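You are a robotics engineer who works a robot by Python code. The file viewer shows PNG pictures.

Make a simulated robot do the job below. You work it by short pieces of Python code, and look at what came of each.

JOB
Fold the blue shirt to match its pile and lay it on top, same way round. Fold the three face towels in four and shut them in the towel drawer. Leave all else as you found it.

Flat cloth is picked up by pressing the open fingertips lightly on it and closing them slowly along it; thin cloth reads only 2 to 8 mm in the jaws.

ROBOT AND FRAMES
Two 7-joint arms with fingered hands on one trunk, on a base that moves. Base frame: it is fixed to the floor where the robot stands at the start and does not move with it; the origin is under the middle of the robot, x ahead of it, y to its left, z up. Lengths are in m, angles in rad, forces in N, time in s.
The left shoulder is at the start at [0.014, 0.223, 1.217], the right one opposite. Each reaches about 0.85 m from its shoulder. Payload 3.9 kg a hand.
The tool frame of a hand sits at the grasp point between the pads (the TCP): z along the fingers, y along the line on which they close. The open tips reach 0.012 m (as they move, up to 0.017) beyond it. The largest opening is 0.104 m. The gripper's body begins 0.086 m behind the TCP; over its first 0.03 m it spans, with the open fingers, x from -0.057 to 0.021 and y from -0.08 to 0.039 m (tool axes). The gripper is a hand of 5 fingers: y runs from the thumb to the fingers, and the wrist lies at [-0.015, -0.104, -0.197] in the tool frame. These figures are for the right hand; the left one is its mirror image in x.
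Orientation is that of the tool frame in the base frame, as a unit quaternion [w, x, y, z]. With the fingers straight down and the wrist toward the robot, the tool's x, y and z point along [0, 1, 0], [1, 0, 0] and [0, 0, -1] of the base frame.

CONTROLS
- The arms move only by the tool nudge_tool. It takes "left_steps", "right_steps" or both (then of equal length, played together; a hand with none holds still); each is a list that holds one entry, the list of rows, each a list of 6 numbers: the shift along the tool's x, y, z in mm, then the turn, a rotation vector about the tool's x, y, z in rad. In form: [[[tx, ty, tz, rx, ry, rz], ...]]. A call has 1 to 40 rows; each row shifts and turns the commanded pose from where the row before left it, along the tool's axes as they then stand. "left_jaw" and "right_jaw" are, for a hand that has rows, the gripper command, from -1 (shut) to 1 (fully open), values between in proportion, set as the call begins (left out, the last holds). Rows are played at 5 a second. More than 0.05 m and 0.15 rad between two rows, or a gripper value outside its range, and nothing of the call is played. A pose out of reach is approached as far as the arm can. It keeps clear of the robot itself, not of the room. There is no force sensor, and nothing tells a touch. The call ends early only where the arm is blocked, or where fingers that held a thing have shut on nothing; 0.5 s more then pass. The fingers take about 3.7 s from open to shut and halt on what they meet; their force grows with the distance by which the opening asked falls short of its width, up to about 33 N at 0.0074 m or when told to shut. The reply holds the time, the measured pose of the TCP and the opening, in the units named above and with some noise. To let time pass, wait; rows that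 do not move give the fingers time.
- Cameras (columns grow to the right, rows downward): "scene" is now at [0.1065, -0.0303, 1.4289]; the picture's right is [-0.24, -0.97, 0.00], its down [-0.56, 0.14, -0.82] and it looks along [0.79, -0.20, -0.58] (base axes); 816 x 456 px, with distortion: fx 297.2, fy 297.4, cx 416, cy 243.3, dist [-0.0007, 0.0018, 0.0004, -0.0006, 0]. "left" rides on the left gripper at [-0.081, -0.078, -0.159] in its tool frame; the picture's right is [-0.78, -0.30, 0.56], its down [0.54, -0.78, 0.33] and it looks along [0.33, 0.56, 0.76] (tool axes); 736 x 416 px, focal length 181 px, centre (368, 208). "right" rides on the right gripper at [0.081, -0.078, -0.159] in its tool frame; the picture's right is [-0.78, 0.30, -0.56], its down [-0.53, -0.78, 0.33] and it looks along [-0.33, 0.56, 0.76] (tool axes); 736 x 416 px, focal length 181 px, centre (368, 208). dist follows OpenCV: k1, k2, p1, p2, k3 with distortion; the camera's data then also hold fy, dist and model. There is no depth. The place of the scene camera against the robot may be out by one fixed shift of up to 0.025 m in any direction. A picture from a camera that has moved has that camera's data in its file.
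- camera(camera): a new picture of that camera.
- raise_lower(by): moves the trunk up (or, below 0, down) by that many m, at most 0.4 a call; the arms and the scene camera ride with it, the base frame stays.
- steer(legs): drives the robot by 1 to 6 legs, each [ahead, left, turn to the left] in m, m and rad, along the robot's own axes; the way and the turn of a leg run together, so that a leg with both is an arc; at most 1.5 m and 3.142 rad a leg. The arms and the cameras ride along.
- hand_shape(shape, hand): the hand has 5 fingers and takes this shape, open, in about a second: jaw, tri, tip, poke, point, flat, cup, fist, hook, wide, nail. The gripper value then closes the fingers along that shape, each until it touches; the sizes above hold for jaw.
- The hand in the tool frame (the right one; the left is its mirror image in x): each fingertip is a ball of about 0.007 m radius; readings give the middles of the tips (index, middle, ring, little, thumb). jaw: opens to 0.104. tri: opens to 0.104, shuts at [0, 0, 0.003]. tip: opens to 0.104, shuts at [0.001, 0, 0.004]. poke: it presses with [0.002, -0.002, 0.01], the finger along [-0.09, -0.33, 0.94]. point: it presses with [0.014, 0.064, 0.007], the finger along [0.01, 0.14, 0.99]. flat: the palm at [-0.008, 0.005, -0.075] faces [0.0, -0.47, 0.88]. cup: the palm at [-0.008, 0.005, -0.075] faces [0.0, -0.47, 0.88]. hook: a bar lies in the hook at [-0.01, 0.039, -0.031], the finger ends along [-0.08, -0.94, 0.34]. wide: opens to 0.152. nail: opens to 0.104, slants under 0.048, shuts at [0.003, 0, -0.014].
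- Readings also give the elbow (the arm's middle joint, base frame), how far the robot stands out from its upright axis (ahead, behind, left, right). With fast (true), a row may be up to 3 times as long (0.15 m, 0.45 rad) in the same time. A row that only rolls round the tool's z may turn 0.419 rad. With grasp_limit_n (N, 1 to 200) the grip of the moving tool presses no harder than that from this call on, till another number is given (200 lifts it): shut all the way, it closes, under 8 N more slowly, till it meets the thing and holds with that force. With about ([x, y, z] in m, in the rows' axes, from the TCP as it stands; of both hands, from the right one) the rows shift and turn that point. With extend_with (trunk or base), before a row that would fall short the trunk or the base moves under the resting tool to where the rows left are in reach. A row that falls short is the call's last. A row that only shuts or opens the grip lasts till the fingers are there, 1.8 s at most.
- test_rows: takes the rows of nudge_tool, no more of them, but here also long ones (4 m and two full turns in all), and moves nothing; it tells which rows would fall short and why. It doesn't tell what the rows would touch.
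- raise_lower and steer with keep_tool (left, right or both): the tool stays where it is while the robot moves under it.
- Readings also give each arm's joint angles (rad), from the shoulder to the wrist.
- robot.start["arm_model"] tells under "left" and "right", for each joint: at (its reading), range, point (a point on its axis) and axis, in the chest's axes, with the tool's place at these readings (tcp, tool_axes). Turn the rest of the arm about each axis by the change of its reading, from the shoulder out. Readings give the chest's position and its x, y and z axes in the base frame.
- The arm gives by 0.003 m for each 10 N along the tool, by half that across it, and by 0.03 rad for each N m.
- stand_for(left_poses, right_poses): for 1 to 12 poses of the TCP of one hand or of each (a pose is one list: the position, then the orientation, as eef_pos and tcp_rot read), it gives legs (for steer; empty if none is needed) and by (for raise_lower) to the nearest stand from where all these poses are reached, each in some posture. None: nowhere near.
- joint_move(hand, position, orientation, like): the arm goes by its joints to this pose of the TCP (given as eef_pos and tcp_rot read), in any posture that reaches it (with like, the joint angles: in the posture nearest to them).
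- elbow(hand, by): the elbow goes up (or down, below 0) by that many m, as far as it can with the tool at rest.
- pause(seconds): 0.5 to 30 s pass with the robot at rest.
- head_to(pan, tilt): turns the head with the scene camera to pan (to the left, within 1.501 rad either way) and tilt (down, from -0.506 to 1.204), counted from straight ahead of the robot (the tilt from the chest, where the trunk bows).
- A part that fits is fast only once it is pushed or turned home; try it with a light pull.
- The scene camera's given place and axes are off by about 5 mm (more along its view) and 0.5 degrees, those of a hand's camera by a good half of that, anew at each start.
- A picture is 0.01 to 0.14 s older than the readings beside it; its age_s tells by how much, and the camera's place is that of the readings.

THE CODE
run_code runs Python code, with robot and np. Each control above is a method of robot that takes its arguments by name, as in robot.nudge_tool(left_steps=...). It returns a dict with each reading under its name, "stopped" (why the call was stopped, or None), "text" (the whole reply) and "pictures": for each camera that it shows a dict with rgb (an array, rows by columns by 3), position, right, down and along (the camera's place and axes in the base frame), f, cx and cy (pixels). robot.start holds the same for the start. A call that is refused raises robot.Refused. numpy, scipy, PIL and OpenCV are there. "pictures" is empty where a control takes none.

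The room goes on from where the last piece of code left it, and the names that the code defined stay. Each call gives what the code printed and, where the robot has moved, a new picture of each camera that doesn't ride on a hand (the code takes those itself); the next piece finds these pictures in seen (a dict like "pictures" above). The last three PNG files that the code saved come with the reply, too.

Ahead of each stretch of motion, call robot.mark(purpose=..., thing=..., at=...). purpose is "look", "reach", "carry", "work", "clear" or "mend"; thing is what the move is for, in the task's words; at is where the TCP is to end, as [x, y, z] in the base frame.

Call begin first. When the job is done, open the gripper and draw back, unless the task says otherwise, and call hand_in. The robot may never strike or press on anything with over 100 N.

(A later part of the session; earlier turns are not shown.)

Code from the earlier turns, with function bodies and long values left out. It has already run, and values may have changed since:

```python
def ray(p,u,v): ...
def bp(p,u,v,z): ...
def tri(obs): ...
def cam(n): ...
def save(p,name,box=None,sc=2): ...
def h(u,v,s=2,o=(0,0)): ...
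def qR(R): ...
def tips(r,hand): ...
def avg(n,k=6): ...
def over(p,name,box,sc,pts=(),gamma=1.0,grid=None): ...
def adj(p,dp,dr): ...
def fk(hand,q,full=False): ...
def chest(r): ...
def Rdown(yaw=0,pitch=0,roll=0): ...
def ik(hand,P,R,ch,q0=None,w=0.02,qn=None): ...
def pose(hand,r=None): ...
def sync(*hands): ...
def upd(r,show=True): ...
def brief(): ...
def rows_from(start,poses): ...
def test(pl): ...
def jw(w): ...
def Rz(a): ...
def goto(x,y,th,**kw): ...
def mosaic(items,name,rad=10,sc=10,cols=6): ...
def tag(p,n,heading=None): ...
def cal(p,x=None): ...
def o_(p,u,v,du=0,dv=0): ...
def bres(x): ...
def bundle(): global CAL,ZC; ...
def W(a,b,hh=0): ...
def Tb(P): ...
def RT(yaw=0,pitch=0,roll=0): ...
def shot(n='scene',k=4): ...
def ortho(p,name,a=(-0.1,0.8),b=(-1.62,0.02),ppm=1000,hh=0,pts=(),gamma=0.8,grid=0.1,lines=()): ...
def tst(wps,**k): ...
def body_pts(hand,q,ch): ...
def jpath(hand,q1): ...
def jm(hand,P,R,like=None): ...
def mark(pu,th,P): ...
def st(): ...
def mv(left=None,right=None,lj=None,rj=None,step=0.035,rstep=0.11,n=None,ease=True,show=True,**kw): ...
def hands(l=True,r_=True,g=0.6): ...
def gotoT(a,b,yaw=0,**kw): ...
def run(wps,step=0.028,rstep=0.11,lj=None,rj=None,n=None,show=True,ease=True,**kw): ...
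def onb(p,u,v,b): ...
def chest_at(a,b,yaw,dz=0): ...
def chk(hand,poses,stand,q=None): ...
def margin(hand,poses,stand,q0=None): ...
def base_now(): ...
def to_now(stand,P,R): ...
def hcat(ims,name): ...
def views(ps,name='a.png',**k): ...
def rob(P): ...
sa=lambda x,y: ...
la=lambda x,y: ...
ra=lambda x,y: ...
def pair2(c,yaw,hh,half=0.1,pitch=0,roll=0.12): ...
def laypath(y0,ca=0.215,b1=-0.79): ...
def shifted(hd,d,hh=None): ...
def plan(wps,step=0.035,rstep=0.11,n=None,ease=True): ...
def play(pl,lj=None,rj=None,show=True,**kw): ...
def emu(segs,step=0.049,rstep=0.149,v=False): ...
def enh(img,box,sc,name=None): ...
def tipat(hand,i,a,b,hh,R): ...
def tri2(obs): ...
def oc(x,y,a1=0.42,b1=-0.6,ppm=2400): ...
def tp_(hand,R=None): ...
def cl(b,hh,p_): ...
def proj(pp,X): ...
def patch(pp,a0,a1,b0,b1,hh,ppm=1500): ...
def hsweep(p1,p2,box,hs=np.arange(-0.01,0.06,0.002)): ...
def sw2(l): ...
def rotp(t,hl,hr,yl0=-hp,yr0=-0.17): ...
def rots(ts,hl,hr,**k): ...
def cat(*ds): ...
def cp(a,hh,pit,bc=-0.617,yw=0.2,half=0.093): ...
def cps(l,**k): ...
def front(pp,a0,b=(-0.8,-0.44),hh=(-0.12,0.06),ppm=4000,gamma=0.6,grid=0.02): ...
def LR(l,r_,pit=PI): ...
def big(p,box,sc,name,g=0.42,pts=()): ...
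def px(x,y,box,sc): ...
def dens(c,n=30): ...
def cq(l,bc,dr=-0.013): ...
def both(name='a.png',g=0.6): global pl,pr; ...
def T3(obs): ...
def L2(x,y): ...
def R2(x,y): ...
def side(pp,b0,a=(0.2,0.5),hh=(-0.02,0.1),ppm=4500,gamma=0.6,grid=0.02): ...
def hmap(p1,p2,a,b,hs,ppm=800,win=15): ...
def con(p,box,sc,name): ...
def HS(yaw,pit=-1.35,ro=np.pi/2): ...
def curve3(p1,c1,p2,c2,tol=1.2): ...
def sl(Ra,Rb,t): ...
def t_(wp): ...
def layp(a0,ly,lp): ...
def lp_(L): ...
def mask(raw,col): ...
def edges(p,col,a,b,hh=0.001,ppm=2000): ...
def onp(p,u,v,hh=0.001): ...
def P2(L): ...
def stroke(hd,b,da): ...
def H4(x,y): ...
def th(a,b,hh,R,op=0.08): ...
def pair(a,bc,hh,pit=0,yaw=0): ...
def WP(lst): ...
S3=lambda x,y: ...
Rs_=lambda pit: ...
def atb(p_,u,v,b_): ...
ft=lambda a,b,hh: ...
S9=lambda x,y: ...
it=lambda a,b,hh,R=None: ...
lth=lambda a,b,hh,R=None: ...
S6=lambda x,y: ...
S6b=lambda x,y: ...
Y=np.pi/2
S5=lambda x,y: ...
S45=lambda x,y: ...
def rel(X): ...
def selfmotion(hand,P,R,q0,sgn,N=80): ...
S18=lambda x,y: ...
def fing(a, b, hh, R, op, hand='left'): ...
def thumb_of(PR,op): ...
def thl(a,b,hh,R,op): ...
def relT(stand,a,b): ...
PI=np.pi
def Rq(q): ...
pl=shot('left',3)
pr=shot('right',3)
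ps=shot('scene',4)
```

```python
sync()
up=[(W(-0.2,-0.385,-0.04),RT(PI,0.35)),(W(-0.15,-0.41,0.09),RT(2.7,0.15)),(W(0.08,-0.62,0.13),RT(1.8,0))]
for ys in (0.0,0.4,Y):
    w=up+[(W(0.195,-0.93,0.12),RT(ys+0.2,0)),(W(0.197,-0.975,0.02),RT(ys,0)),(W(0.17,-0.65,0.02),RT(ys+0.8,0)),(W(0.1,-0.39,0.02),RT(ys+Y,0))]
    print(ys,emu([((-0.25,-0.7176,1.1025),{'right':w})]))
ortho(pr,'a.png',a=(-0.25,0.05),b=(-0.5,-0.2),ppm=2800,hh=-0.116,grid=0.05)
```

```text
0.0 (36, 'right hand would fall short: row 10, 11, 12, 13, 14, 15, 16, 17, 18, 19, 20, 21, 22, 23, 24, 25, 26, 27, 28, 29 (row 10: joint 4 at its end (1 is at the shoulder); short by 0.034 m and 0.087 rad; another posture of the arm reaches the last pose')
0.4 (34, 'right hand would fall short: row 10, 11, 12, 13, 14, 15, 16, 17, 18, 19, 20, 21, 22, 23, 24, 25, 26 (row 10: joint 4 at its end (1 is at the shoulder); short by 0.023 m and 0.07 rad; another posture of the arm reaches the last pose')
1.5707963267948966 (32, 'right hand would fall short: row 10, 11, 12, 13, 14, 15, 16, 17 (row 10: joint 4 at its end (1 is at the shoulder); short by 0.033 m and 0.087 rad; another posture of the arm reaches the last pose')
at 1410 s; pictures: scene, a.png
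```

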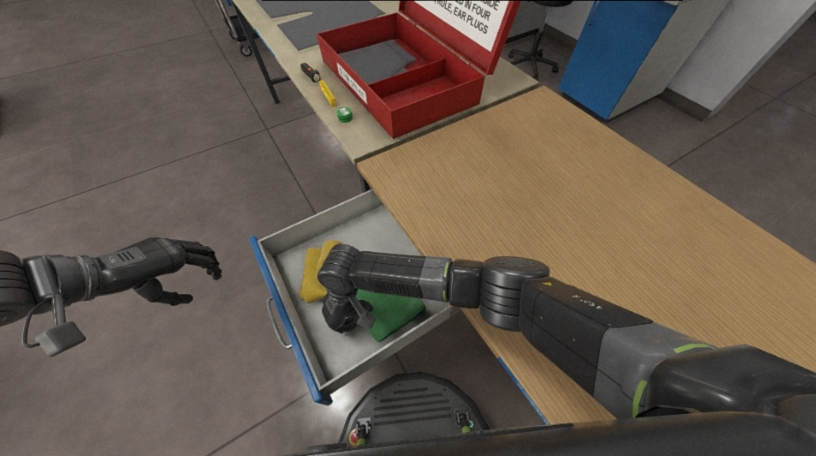

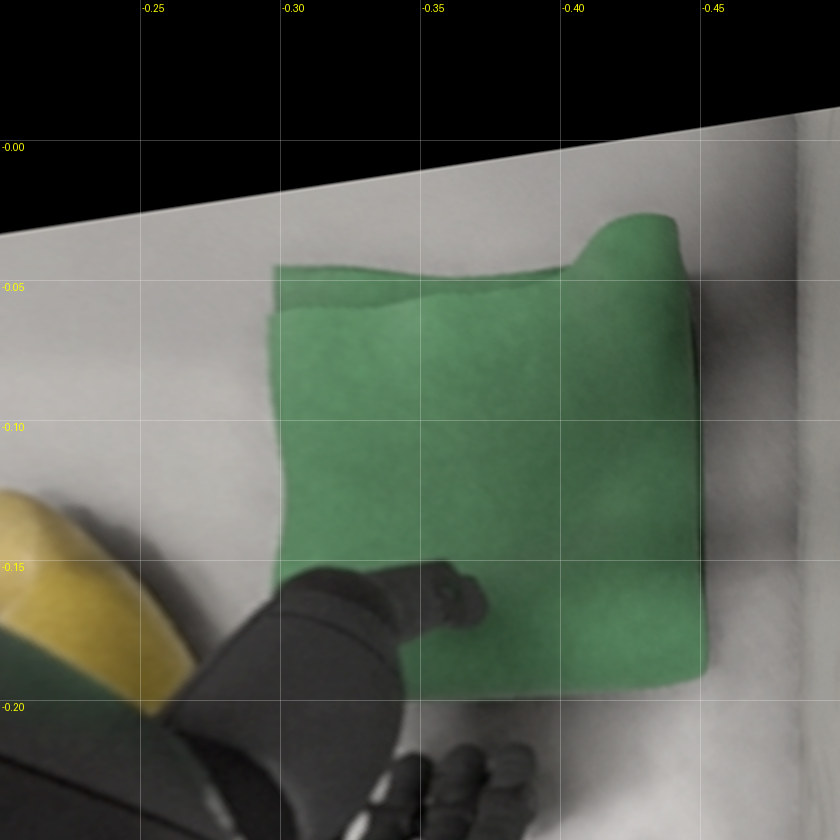

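```python
SN=(-0.25,-0.7176,1.1025)
up=[(W(-0.2,-0.385,-0.04),RT(PI,0.35)),(W(-0.14,-0.39,0.075),RT(2.8,0.15)),(W(0.12,-0.45,0.09),RT(2.3,0)),(W(0.27,-0.72,0.085),RT(1.8,0))]
for ys in (0.8,1.2,Y):
    w=up+[(W(0.21,-0.95,0.07),RT(ys+0.05,0)),(W(0.197,-0.99,0.02),RT(ys,0)),(W(0.2,-0.68,0.02),RT(ys+0.8,0)),(W(0.12,-0.39,0.02),RT(ys+Y,0))]
    print(ys,emu([(SN,{'right':w})]))
wl=[(W(-0.25,-0.3,0.1),RT(1.0,0)),(W(-0.13,-0.375,-0.02),RT(1.4,0)),(W(-0.13,-0.375,-0.103),RT(Y,0)),(W(-0.05,-0.36,-0.103),RT(Y,0)),(W(-0.05,-0.17,-0.103),RT(Y,0))]
print(t_({'left':wl}))
```

```text
0.8 (36, 'every row is in reach')
1.2 (35, 'every row is in reach')
1.5707963267948966 (35, 'every row is in reach')
(28, 'fall short: row 9, 10, 11, 12, 13, 14, 15, 16, 17, 18, 19, 20, 21, 22 (row 9: the arm would meet the other arm; short by 0.02 m and 0.035 rad; the last pose is in reach with the trunk moved by -0.05 m')
at 1410 s; pictures: scene
```

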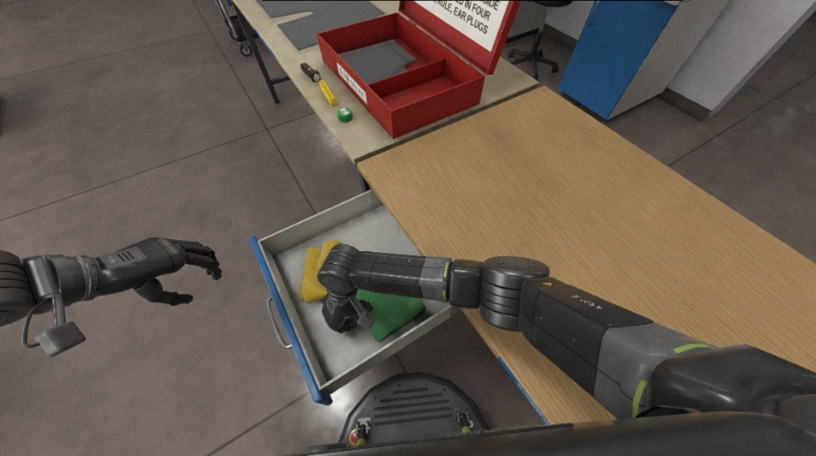

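```python
ys=1.0
mark('reach','pink face towel',W(0.205,-0.965,0.075))
run({'right':up+[(W(0.205,-0.965,0.075),RT(ys,0))]},step=0.04,rstep=0.12,rj=0.06)
pr=shot('right',3); ortho(pr,'a.png',a=(0.05,0.35),b=(-1.15,-0.8),ppm=2800,hh=0.008,grid=0.05)
ps=shot('scene',5); ortho(ps,'b.png',a=(-0.4,0.1),b=(-0.55,-0.03),ppm=2000,hh=-0.116,grid=0.05)
pl=shot('left',3); over(pl,'c.png',(330,30,630,260),4,[],0.7)
```

```text
t 1417.3
left T [-0.4133 -0.2701  0.1394] err [-0.1 -1.7  0.6] rot [ 0.002 -0.001  0.   ] w 0.0398 tips h [138.8, 137.9, 141.9, 154.1, 133.6]
right T [ 0.2035 -0.9659  0.0751] err [-1.5 -0.9  0.1] rot [-0.004  0.001 -0.002] w 0.0598 tips h [70.9, 71.7, 75.0, 86.9, 72.0]
at 1417 s; pictures: scene, a.png, b.png, c.png
```

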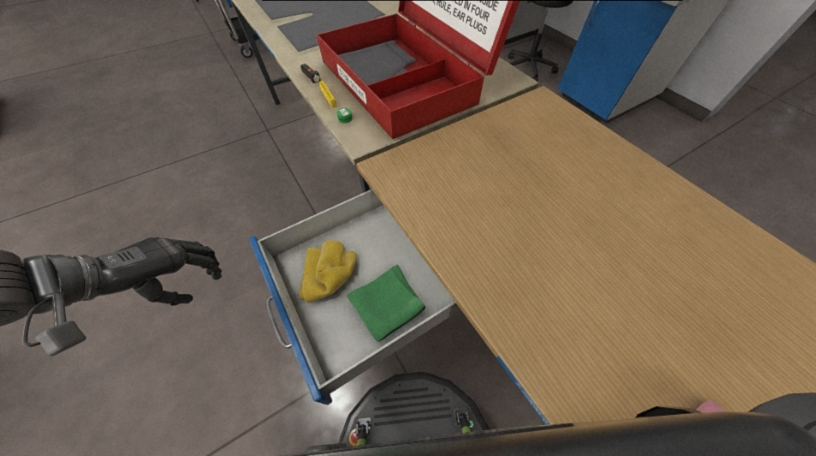

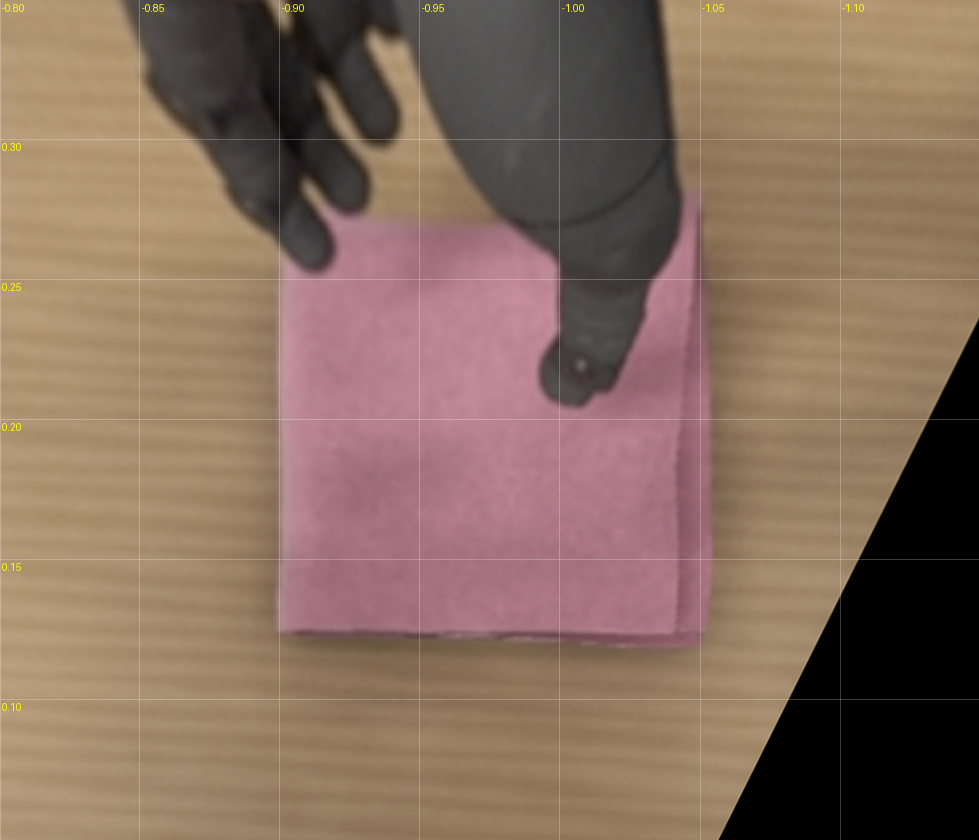

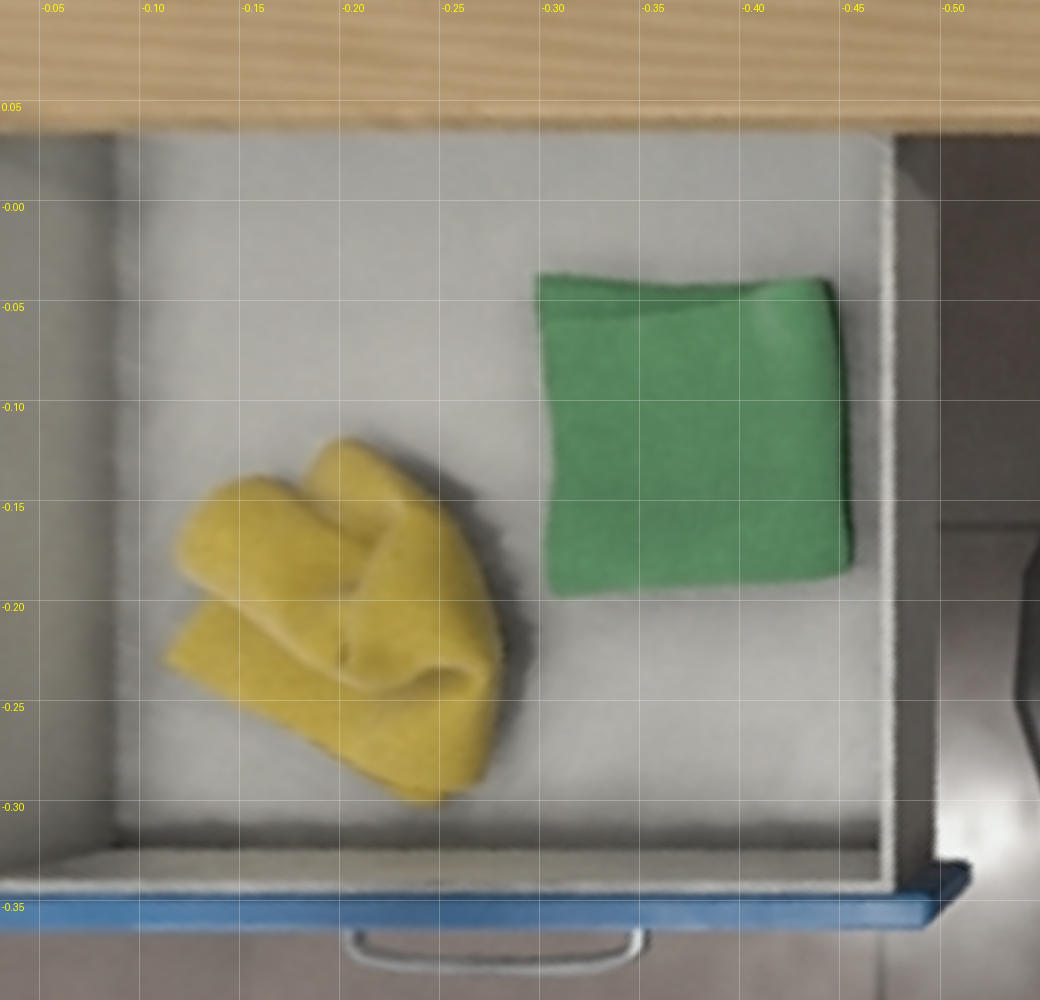

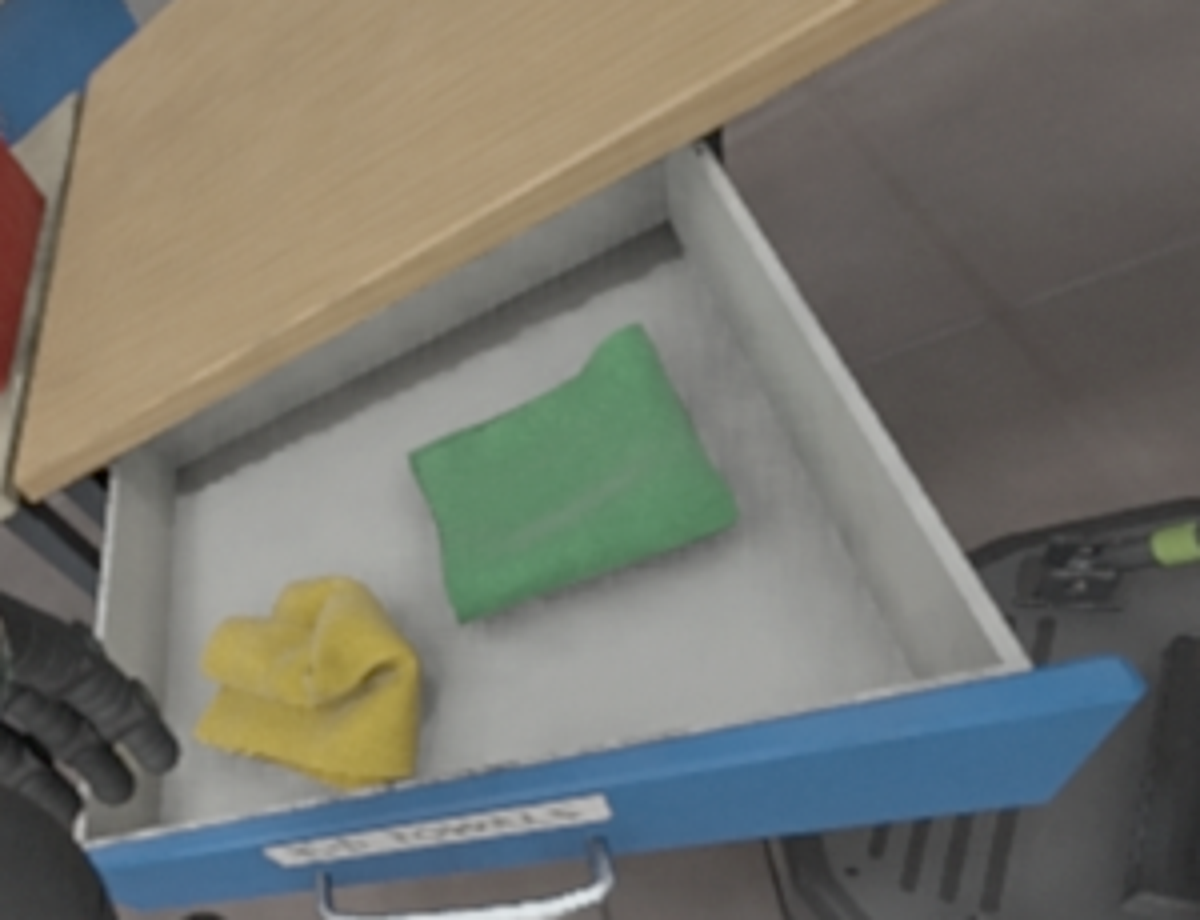

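```python
sync()
for yy in (Y,1.3,1.1):
    wl=[(W(-0.25,-0.33,0.09),RT(0.9,0)),(W(-0.145,-0.376,-0.02),RT(yy,0)),(W(-0.145,-0.376,-0.103),RT(yy,0)),(W(-0.06,-0.33,-0.103),RT(yy,0)),(W(-0.042,-0.178,-0.103),RT(yy,0))]
    print(yy,t_({'left':wl}))
```

```text
1.5707963267948966 (27, 'every row is in reach')
1.3 (26, 'every row is in reach')
1.1 (26, 'every row is in reach')
at 1417 s; pictures: scene
```

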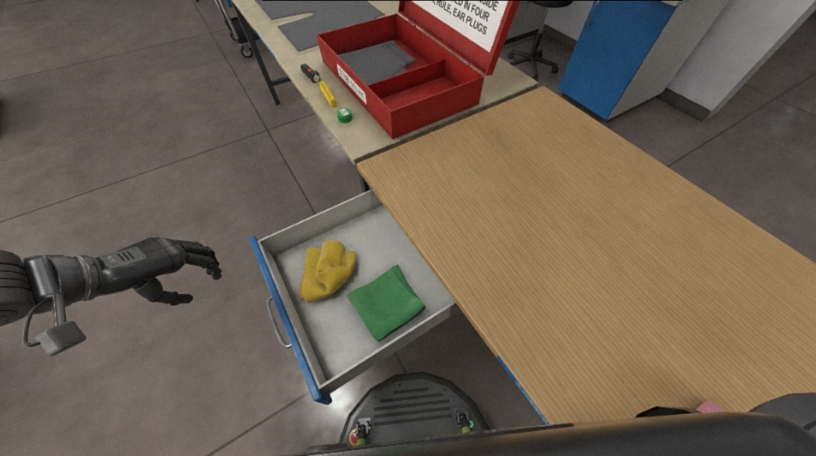

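```python
mark('reach','green face towel',W(-0.143,-0.376,-0.104))
run({'left':[(W(-0.25,-0.33,0.09),RT(0.95,0)),(W(-0.148,-0.374,-0.02),RT(Y,0)),(W(-0.143,-0.376,-0.088),RT(Y,0)),(W(-0.143,-0.376,-0.1038),RT(Y,0))],
     'right':[(W(0.2,-0.975,0.06),RT(ys,0)),(W(0.194,-0.985,0.045),RT(ys,0)),(W(0.192,-0.985,0.028),RT(ys,0)),(W(0.192,-0.985,0.0195),RT(ys,0))]},step=0.028,lj=0.06,rj=0.06)
both('a.png')
```

```text
t 1421.2
left T [-0.142  -0.3757 -0.1022] err [1.  0.3 1.6] rot [ 0.004 -0.     0.002] w 0.0593 tips h [-105.9, -105.5, -101.9, -89.9, -105.6]
right T [ 0.1936 -0.985   0.0206] err [ 1.6 -0.   1.1] rot [ 0.004 -0.006  0.   ] w 0.0601 tips h [16.7, 17.6, 20.9, 32.9, 17.1]
at 1421 s; pictures: scene, a.png
```

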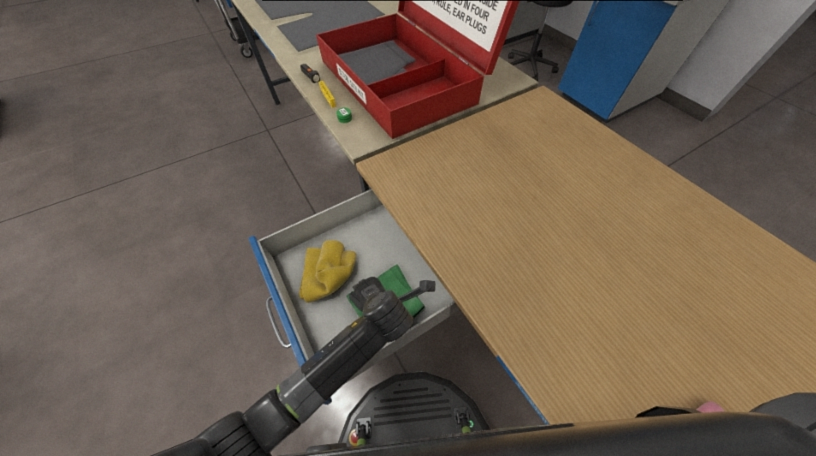

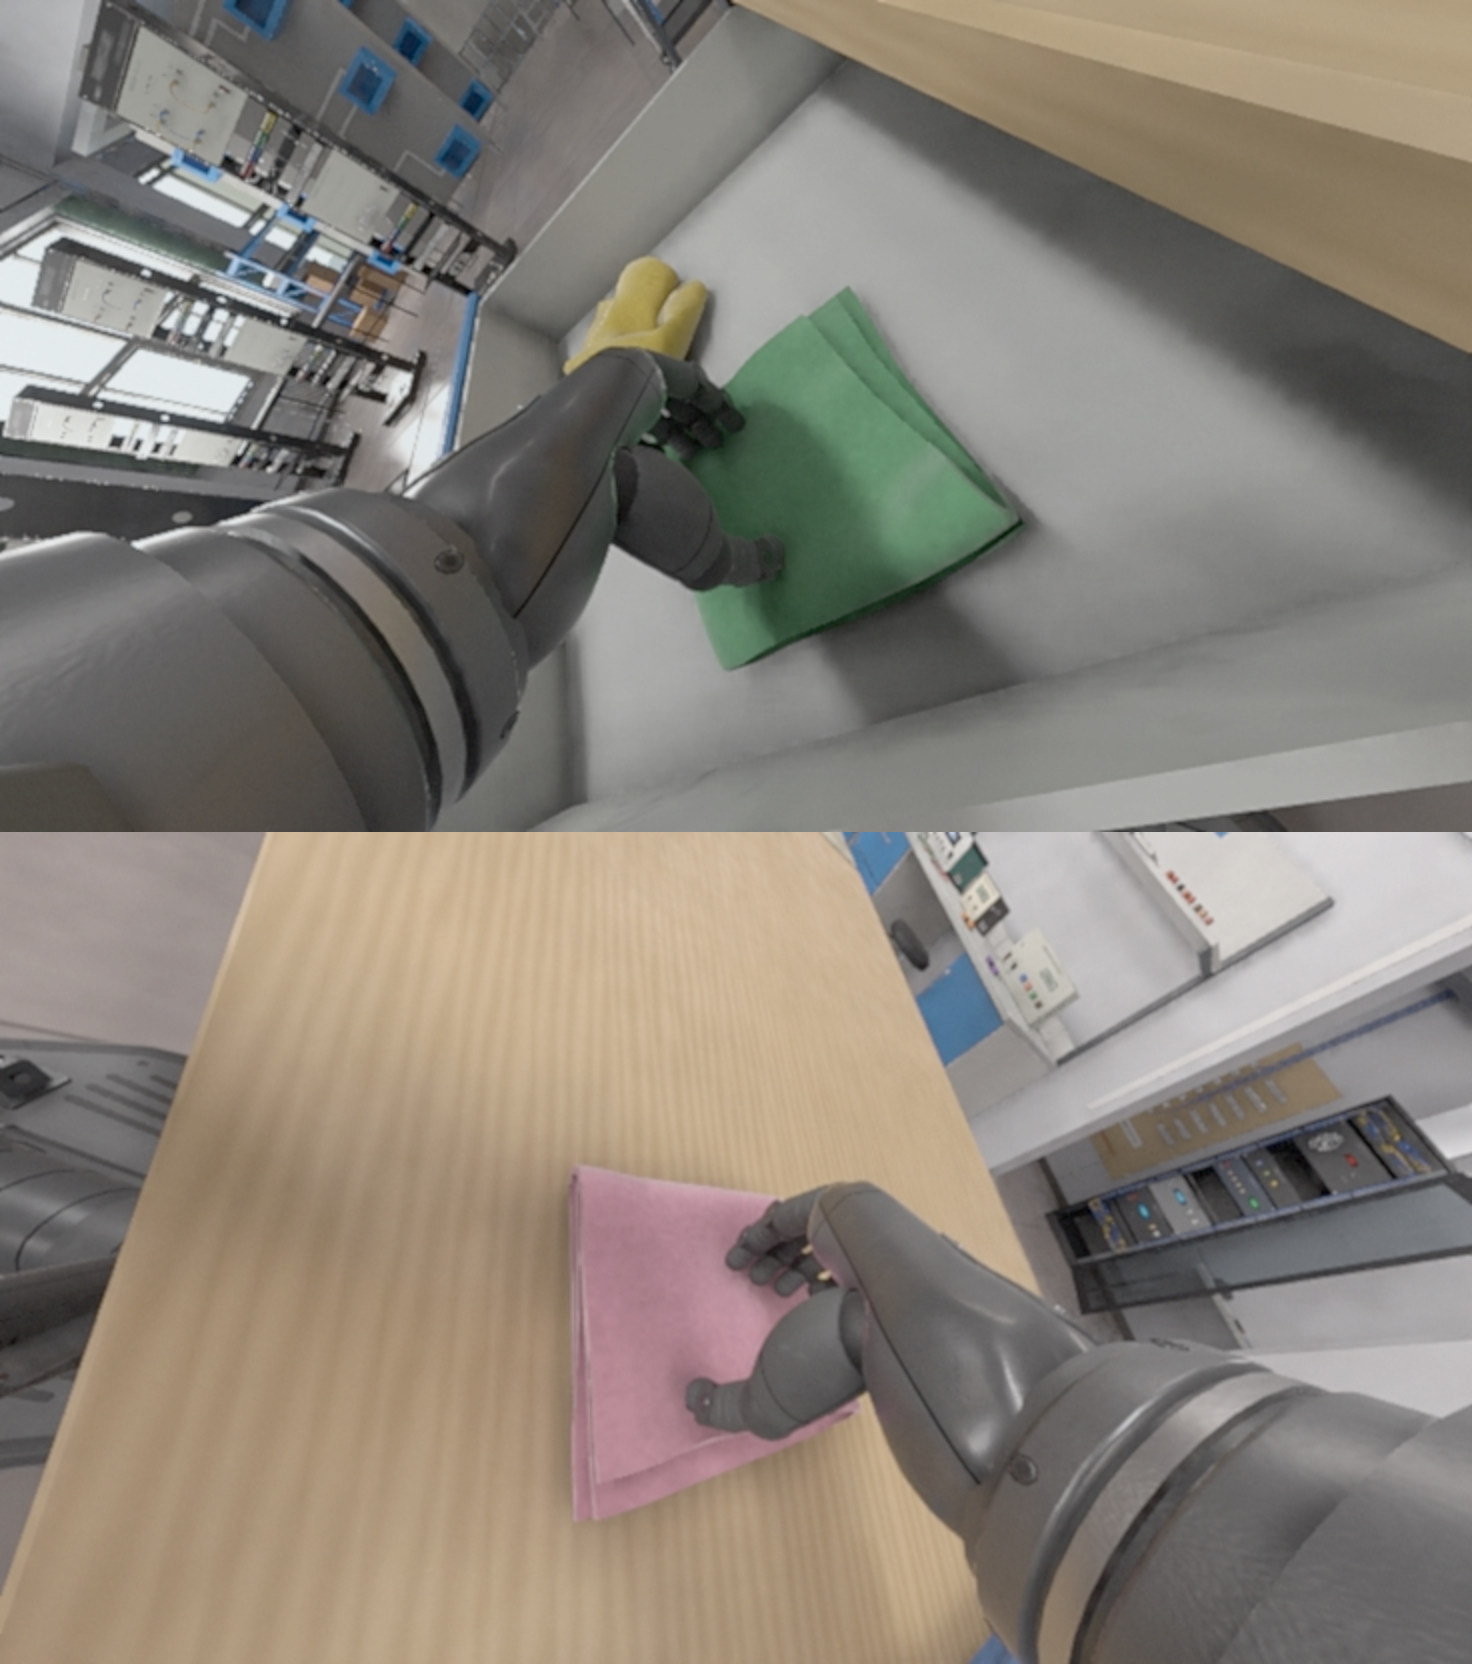

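```python
mark('carry','green and pink face towels',W(-0.042,-0.178,-0.1036))
run({'left':[(W(-0.07,-0.355,-0.1036),RT(Y,0)),(W(-0.044,-0.29,-0.1036),RT(Y,0)),(W(-0.042,-0.18,-0.1036),RT(Y,0))],
     'right':[(W(0.2,-0.88,0.0193),RT(ys+0.25,0)),(W(0.205,-0.79,0.0193),RT(ys+0.5,0)),(W(0.2,-0.68,0.0193),RT(ys+0.8,0))]},step=0.016)
both('a.png')
ps=shot('scene',4); ortho(ps,'b.png',a=(-0.4,0.1),b=(-0.55,-0.03),ppm=2000,hh=-0.116,grid=0.05)
```

```text
t 1425.9
left T [-0.0401 -0.1799 -0.1017] err [1.9 0.1 1.9] rot [ 0.002 -0.     0.002] w 0.0335 tips h [-106.4, -105.4, -103.0, -89.7, -104.3]
right T [ 0.2017 -0.68    0.0212] err [ 1.7 -0.   1.9] rot [ 0.003 -0.006  0.003] w 0.0335 tips h [17.3, 18.0, 21.8, 33.6, 18.3]
at 1426 s; pictures: scene, a.png, b.png
```

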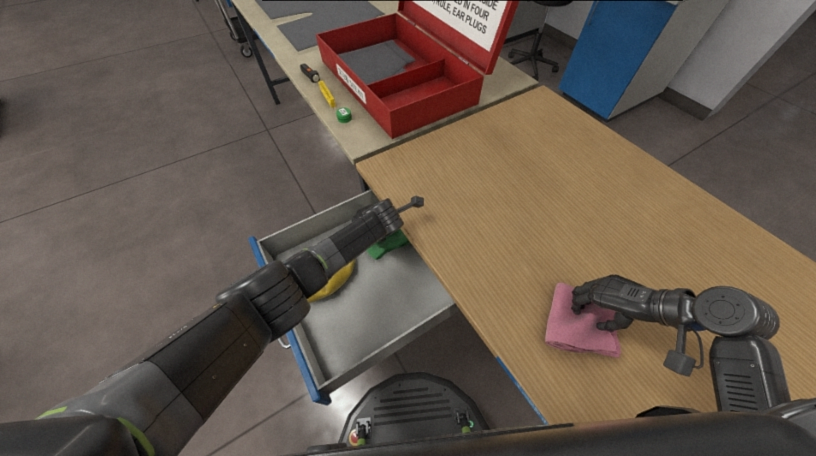

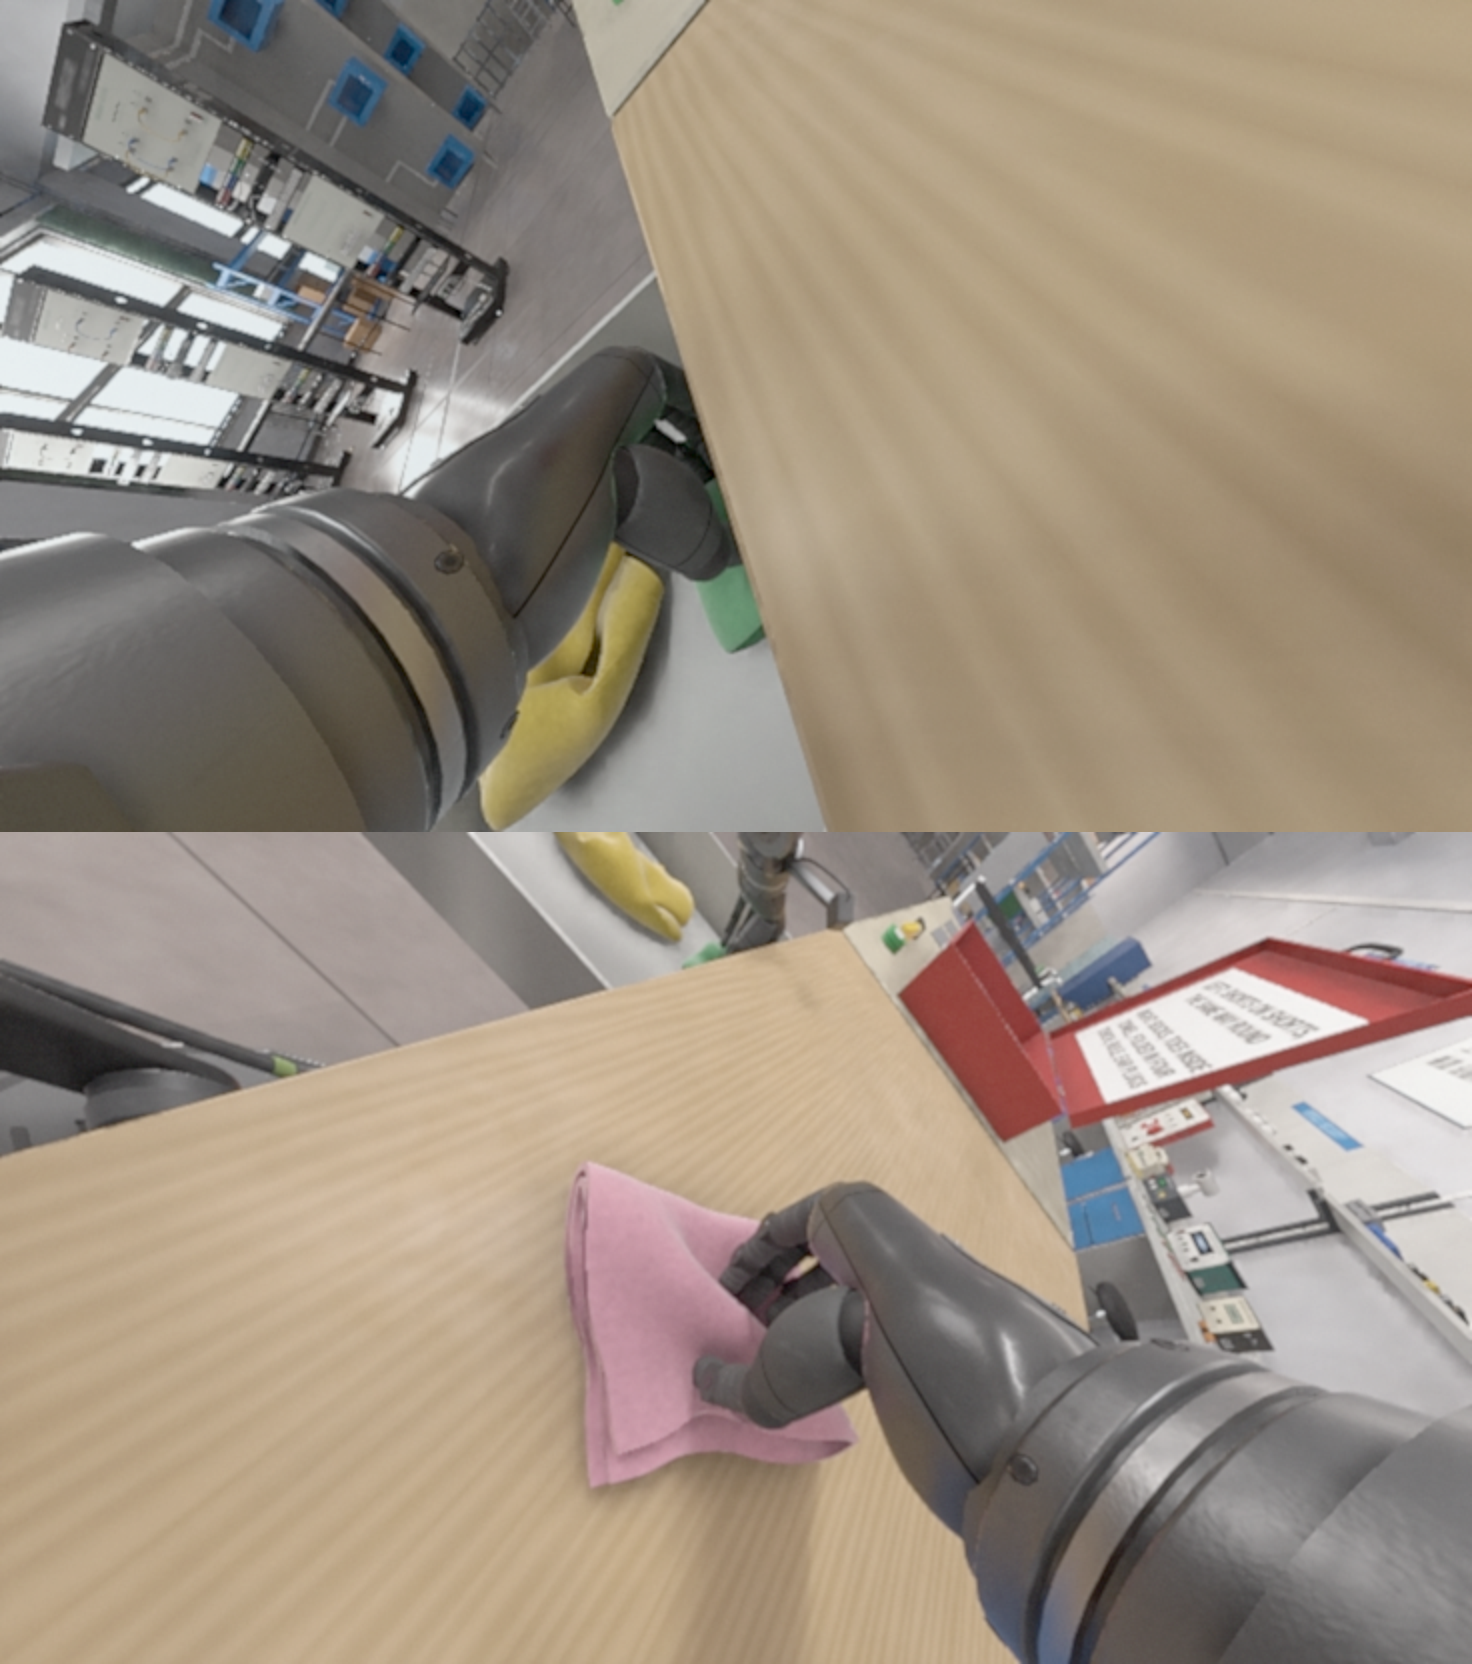

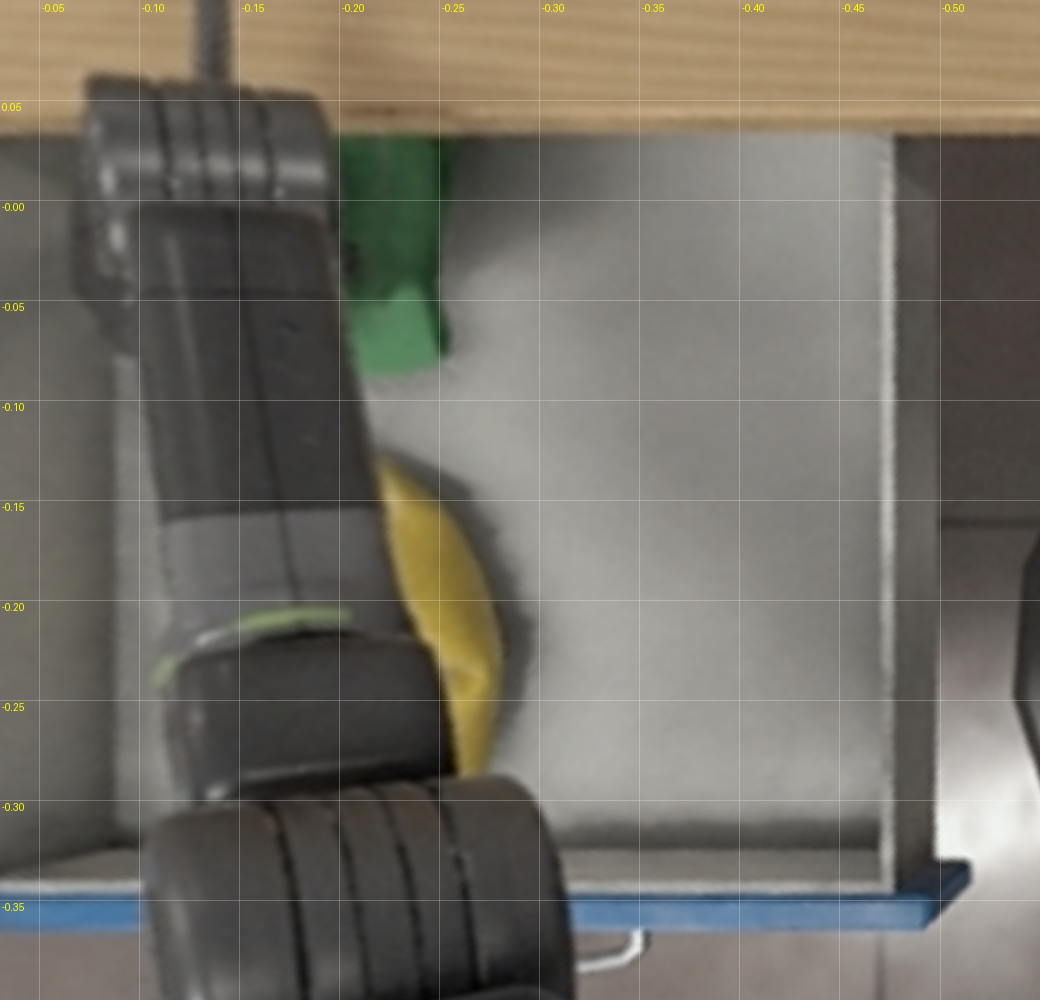

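```python
mark('work','green face towel',W(-0.042,-0.2,-0.1033))
run({'left':[(W(-0.042,-0.2,-0.1033),RT(Y,0))]},n=5,lj=0.064)
mark('carry','pink face towel',W(0.11,-0.392,0.0195))
run({'left':[(W(-0.044,-0.2,-0.075),RT(Y,0)),(W(-0.10,-0.2,-0.02),RT(1.35,0)),(W(-0.26,-0.2,0.05),RT(0.7,0))],
     'right':[(W(0.195,-0.64,0.0196),RT(ys+0.9,0)),(W(0.18,-0.55,0.0196),RT(ys+1.15,0)),(W(0.115,-0.395,0.0196),RT(ys+Y,0))]},step=0.016,rj=0.078)
both('a.png')
ps=shot('scene',4); ortho(ps,'b.png',a=(-0.4,0.1),b=(-0.55,-0.03),ppm=2000,hh=-0.116,grid=0.05)
ortho(pr,'c.png',a=(-0.05,0.25),b=(-0.55,-0.25),ppm=2800,hh=0.008,grid=0.05)
```

```text
t 1427.5
left T [-0.04   -0.1991 -0.1018] err [2.  0.9 1.5] rot [ 0.004 -0.     0.002] w 0.0632 tips h [-104.4, -105.5, -101.7, -89.9, -104.6]
right T [ 0.2017 -0.6796  0.0212] err [1.7 0.4 1.9] rot [ 0.004 -0.004  0.003] w 0.0309 tips h [17.3, 17.5, 21.9, 33.7, 17.5]
t 1433.6
left T [-0.2591 -0.1994  0.0499] err [ 0.9  0.6 -0.1] rot [ 0.002 -0.001  0.004] w 0.0632 tips h [46.3, 45.3, 49.8, 62.9, 47.2]
right T [ 0.1147 -0.3935  0.0216] err [-0.3  1.5  2. ] rot [ 0.    -0.004 -0.002] w 0.0304 tips h [17.8, 17.2, 21.9, 32.9, 18.7]
at 1434 s; pictures: scene, a.png, b.png, c.png
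```

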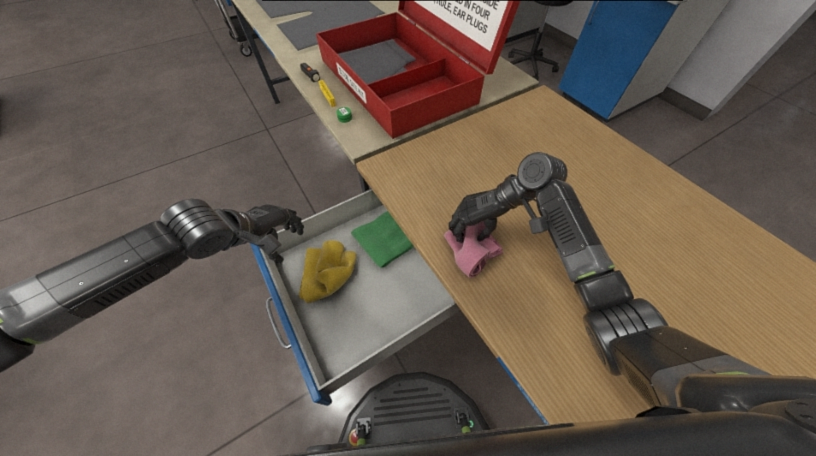

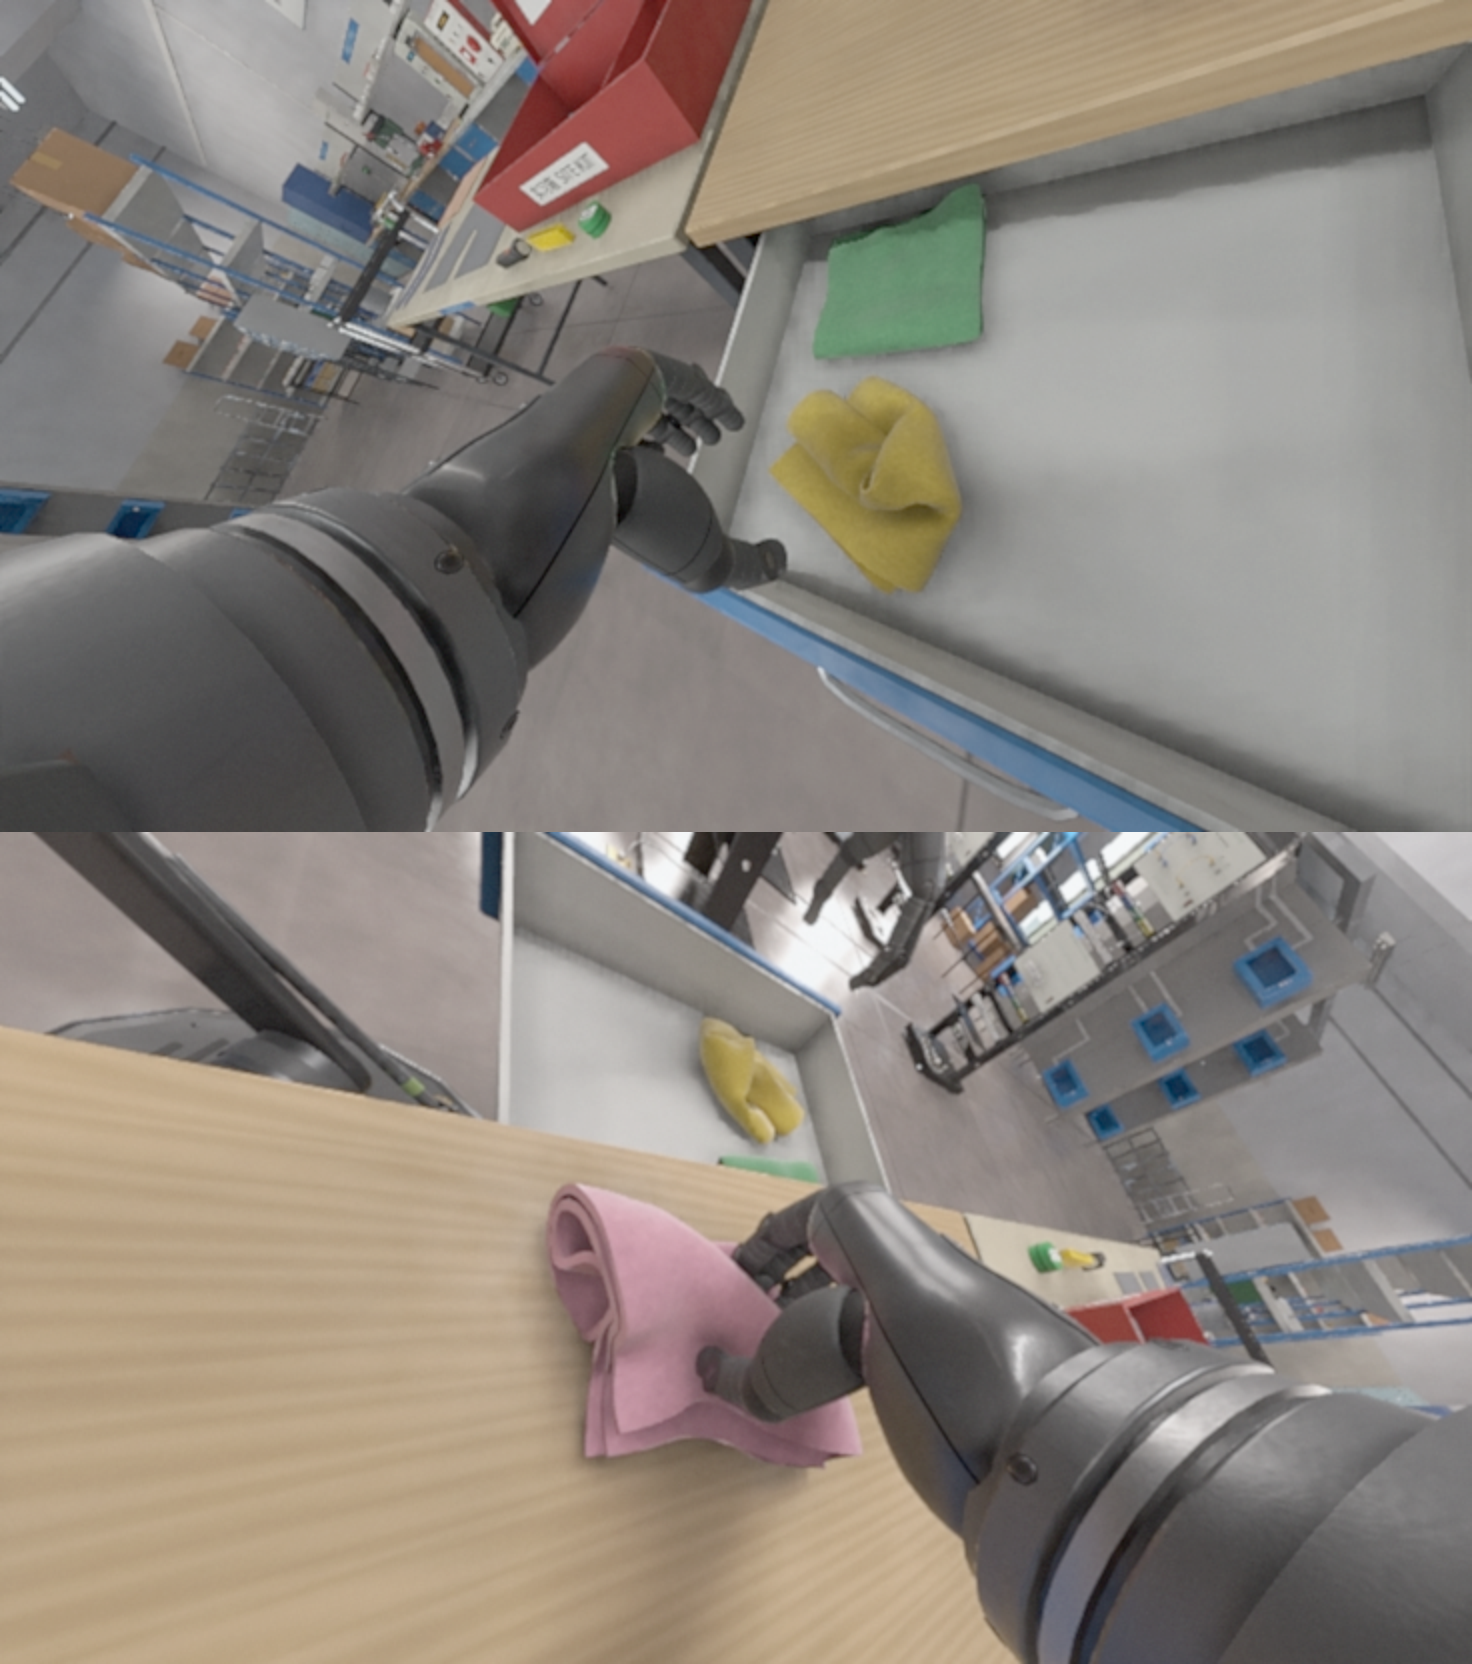

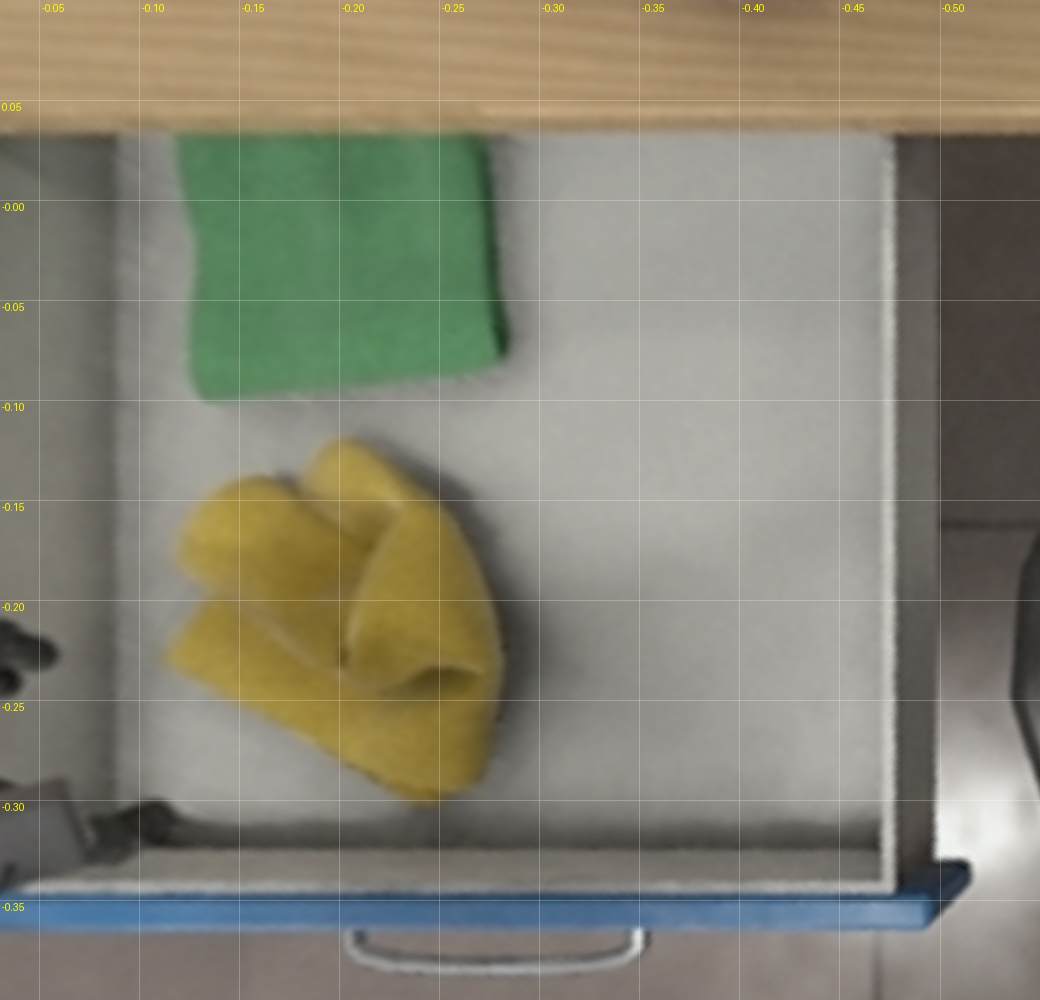

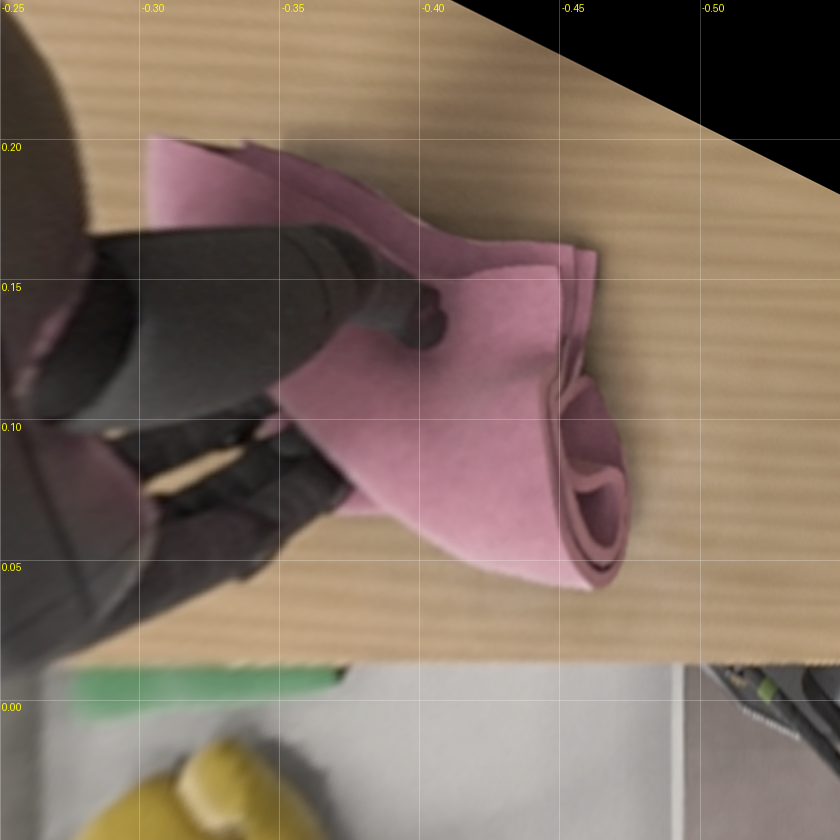

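```python
mark('mend','pink face towel',W(0.147,-0.415,0.0196))
run({'right':[(W(0.147,-0.415,0.0196),RT(ys+Y,0))]},n=8)
pr=shot('right',3); over(pr,'a.png',(150,100,500,400),4,[],0.7)
ortho(pr,'c.png',a=(-0.05,0.25),b=(-0.55,-0.25),ppm=2800,hh=0.008,grid=0.05)
```

```text
t 1435.5
left T [-0.2592 -0.1994  0.0499] err [ 0.8  0.6 -0.1] rot [ 0.002 -0.001  0.004] w 0.0632 tips h [46.3, 45.3, 49.8, 62.9, 47.2]
right T [ 0.1468 -0.4128  0.0215] err [-0.2  2.2  1.9] rot [ 0.004 -0.003 -0.002] w 0.0307 tips h [17.9, 17.4, 21.9, 33.0, 19.1]
at 1436 s; pictures: scene, a.png, c.png
```

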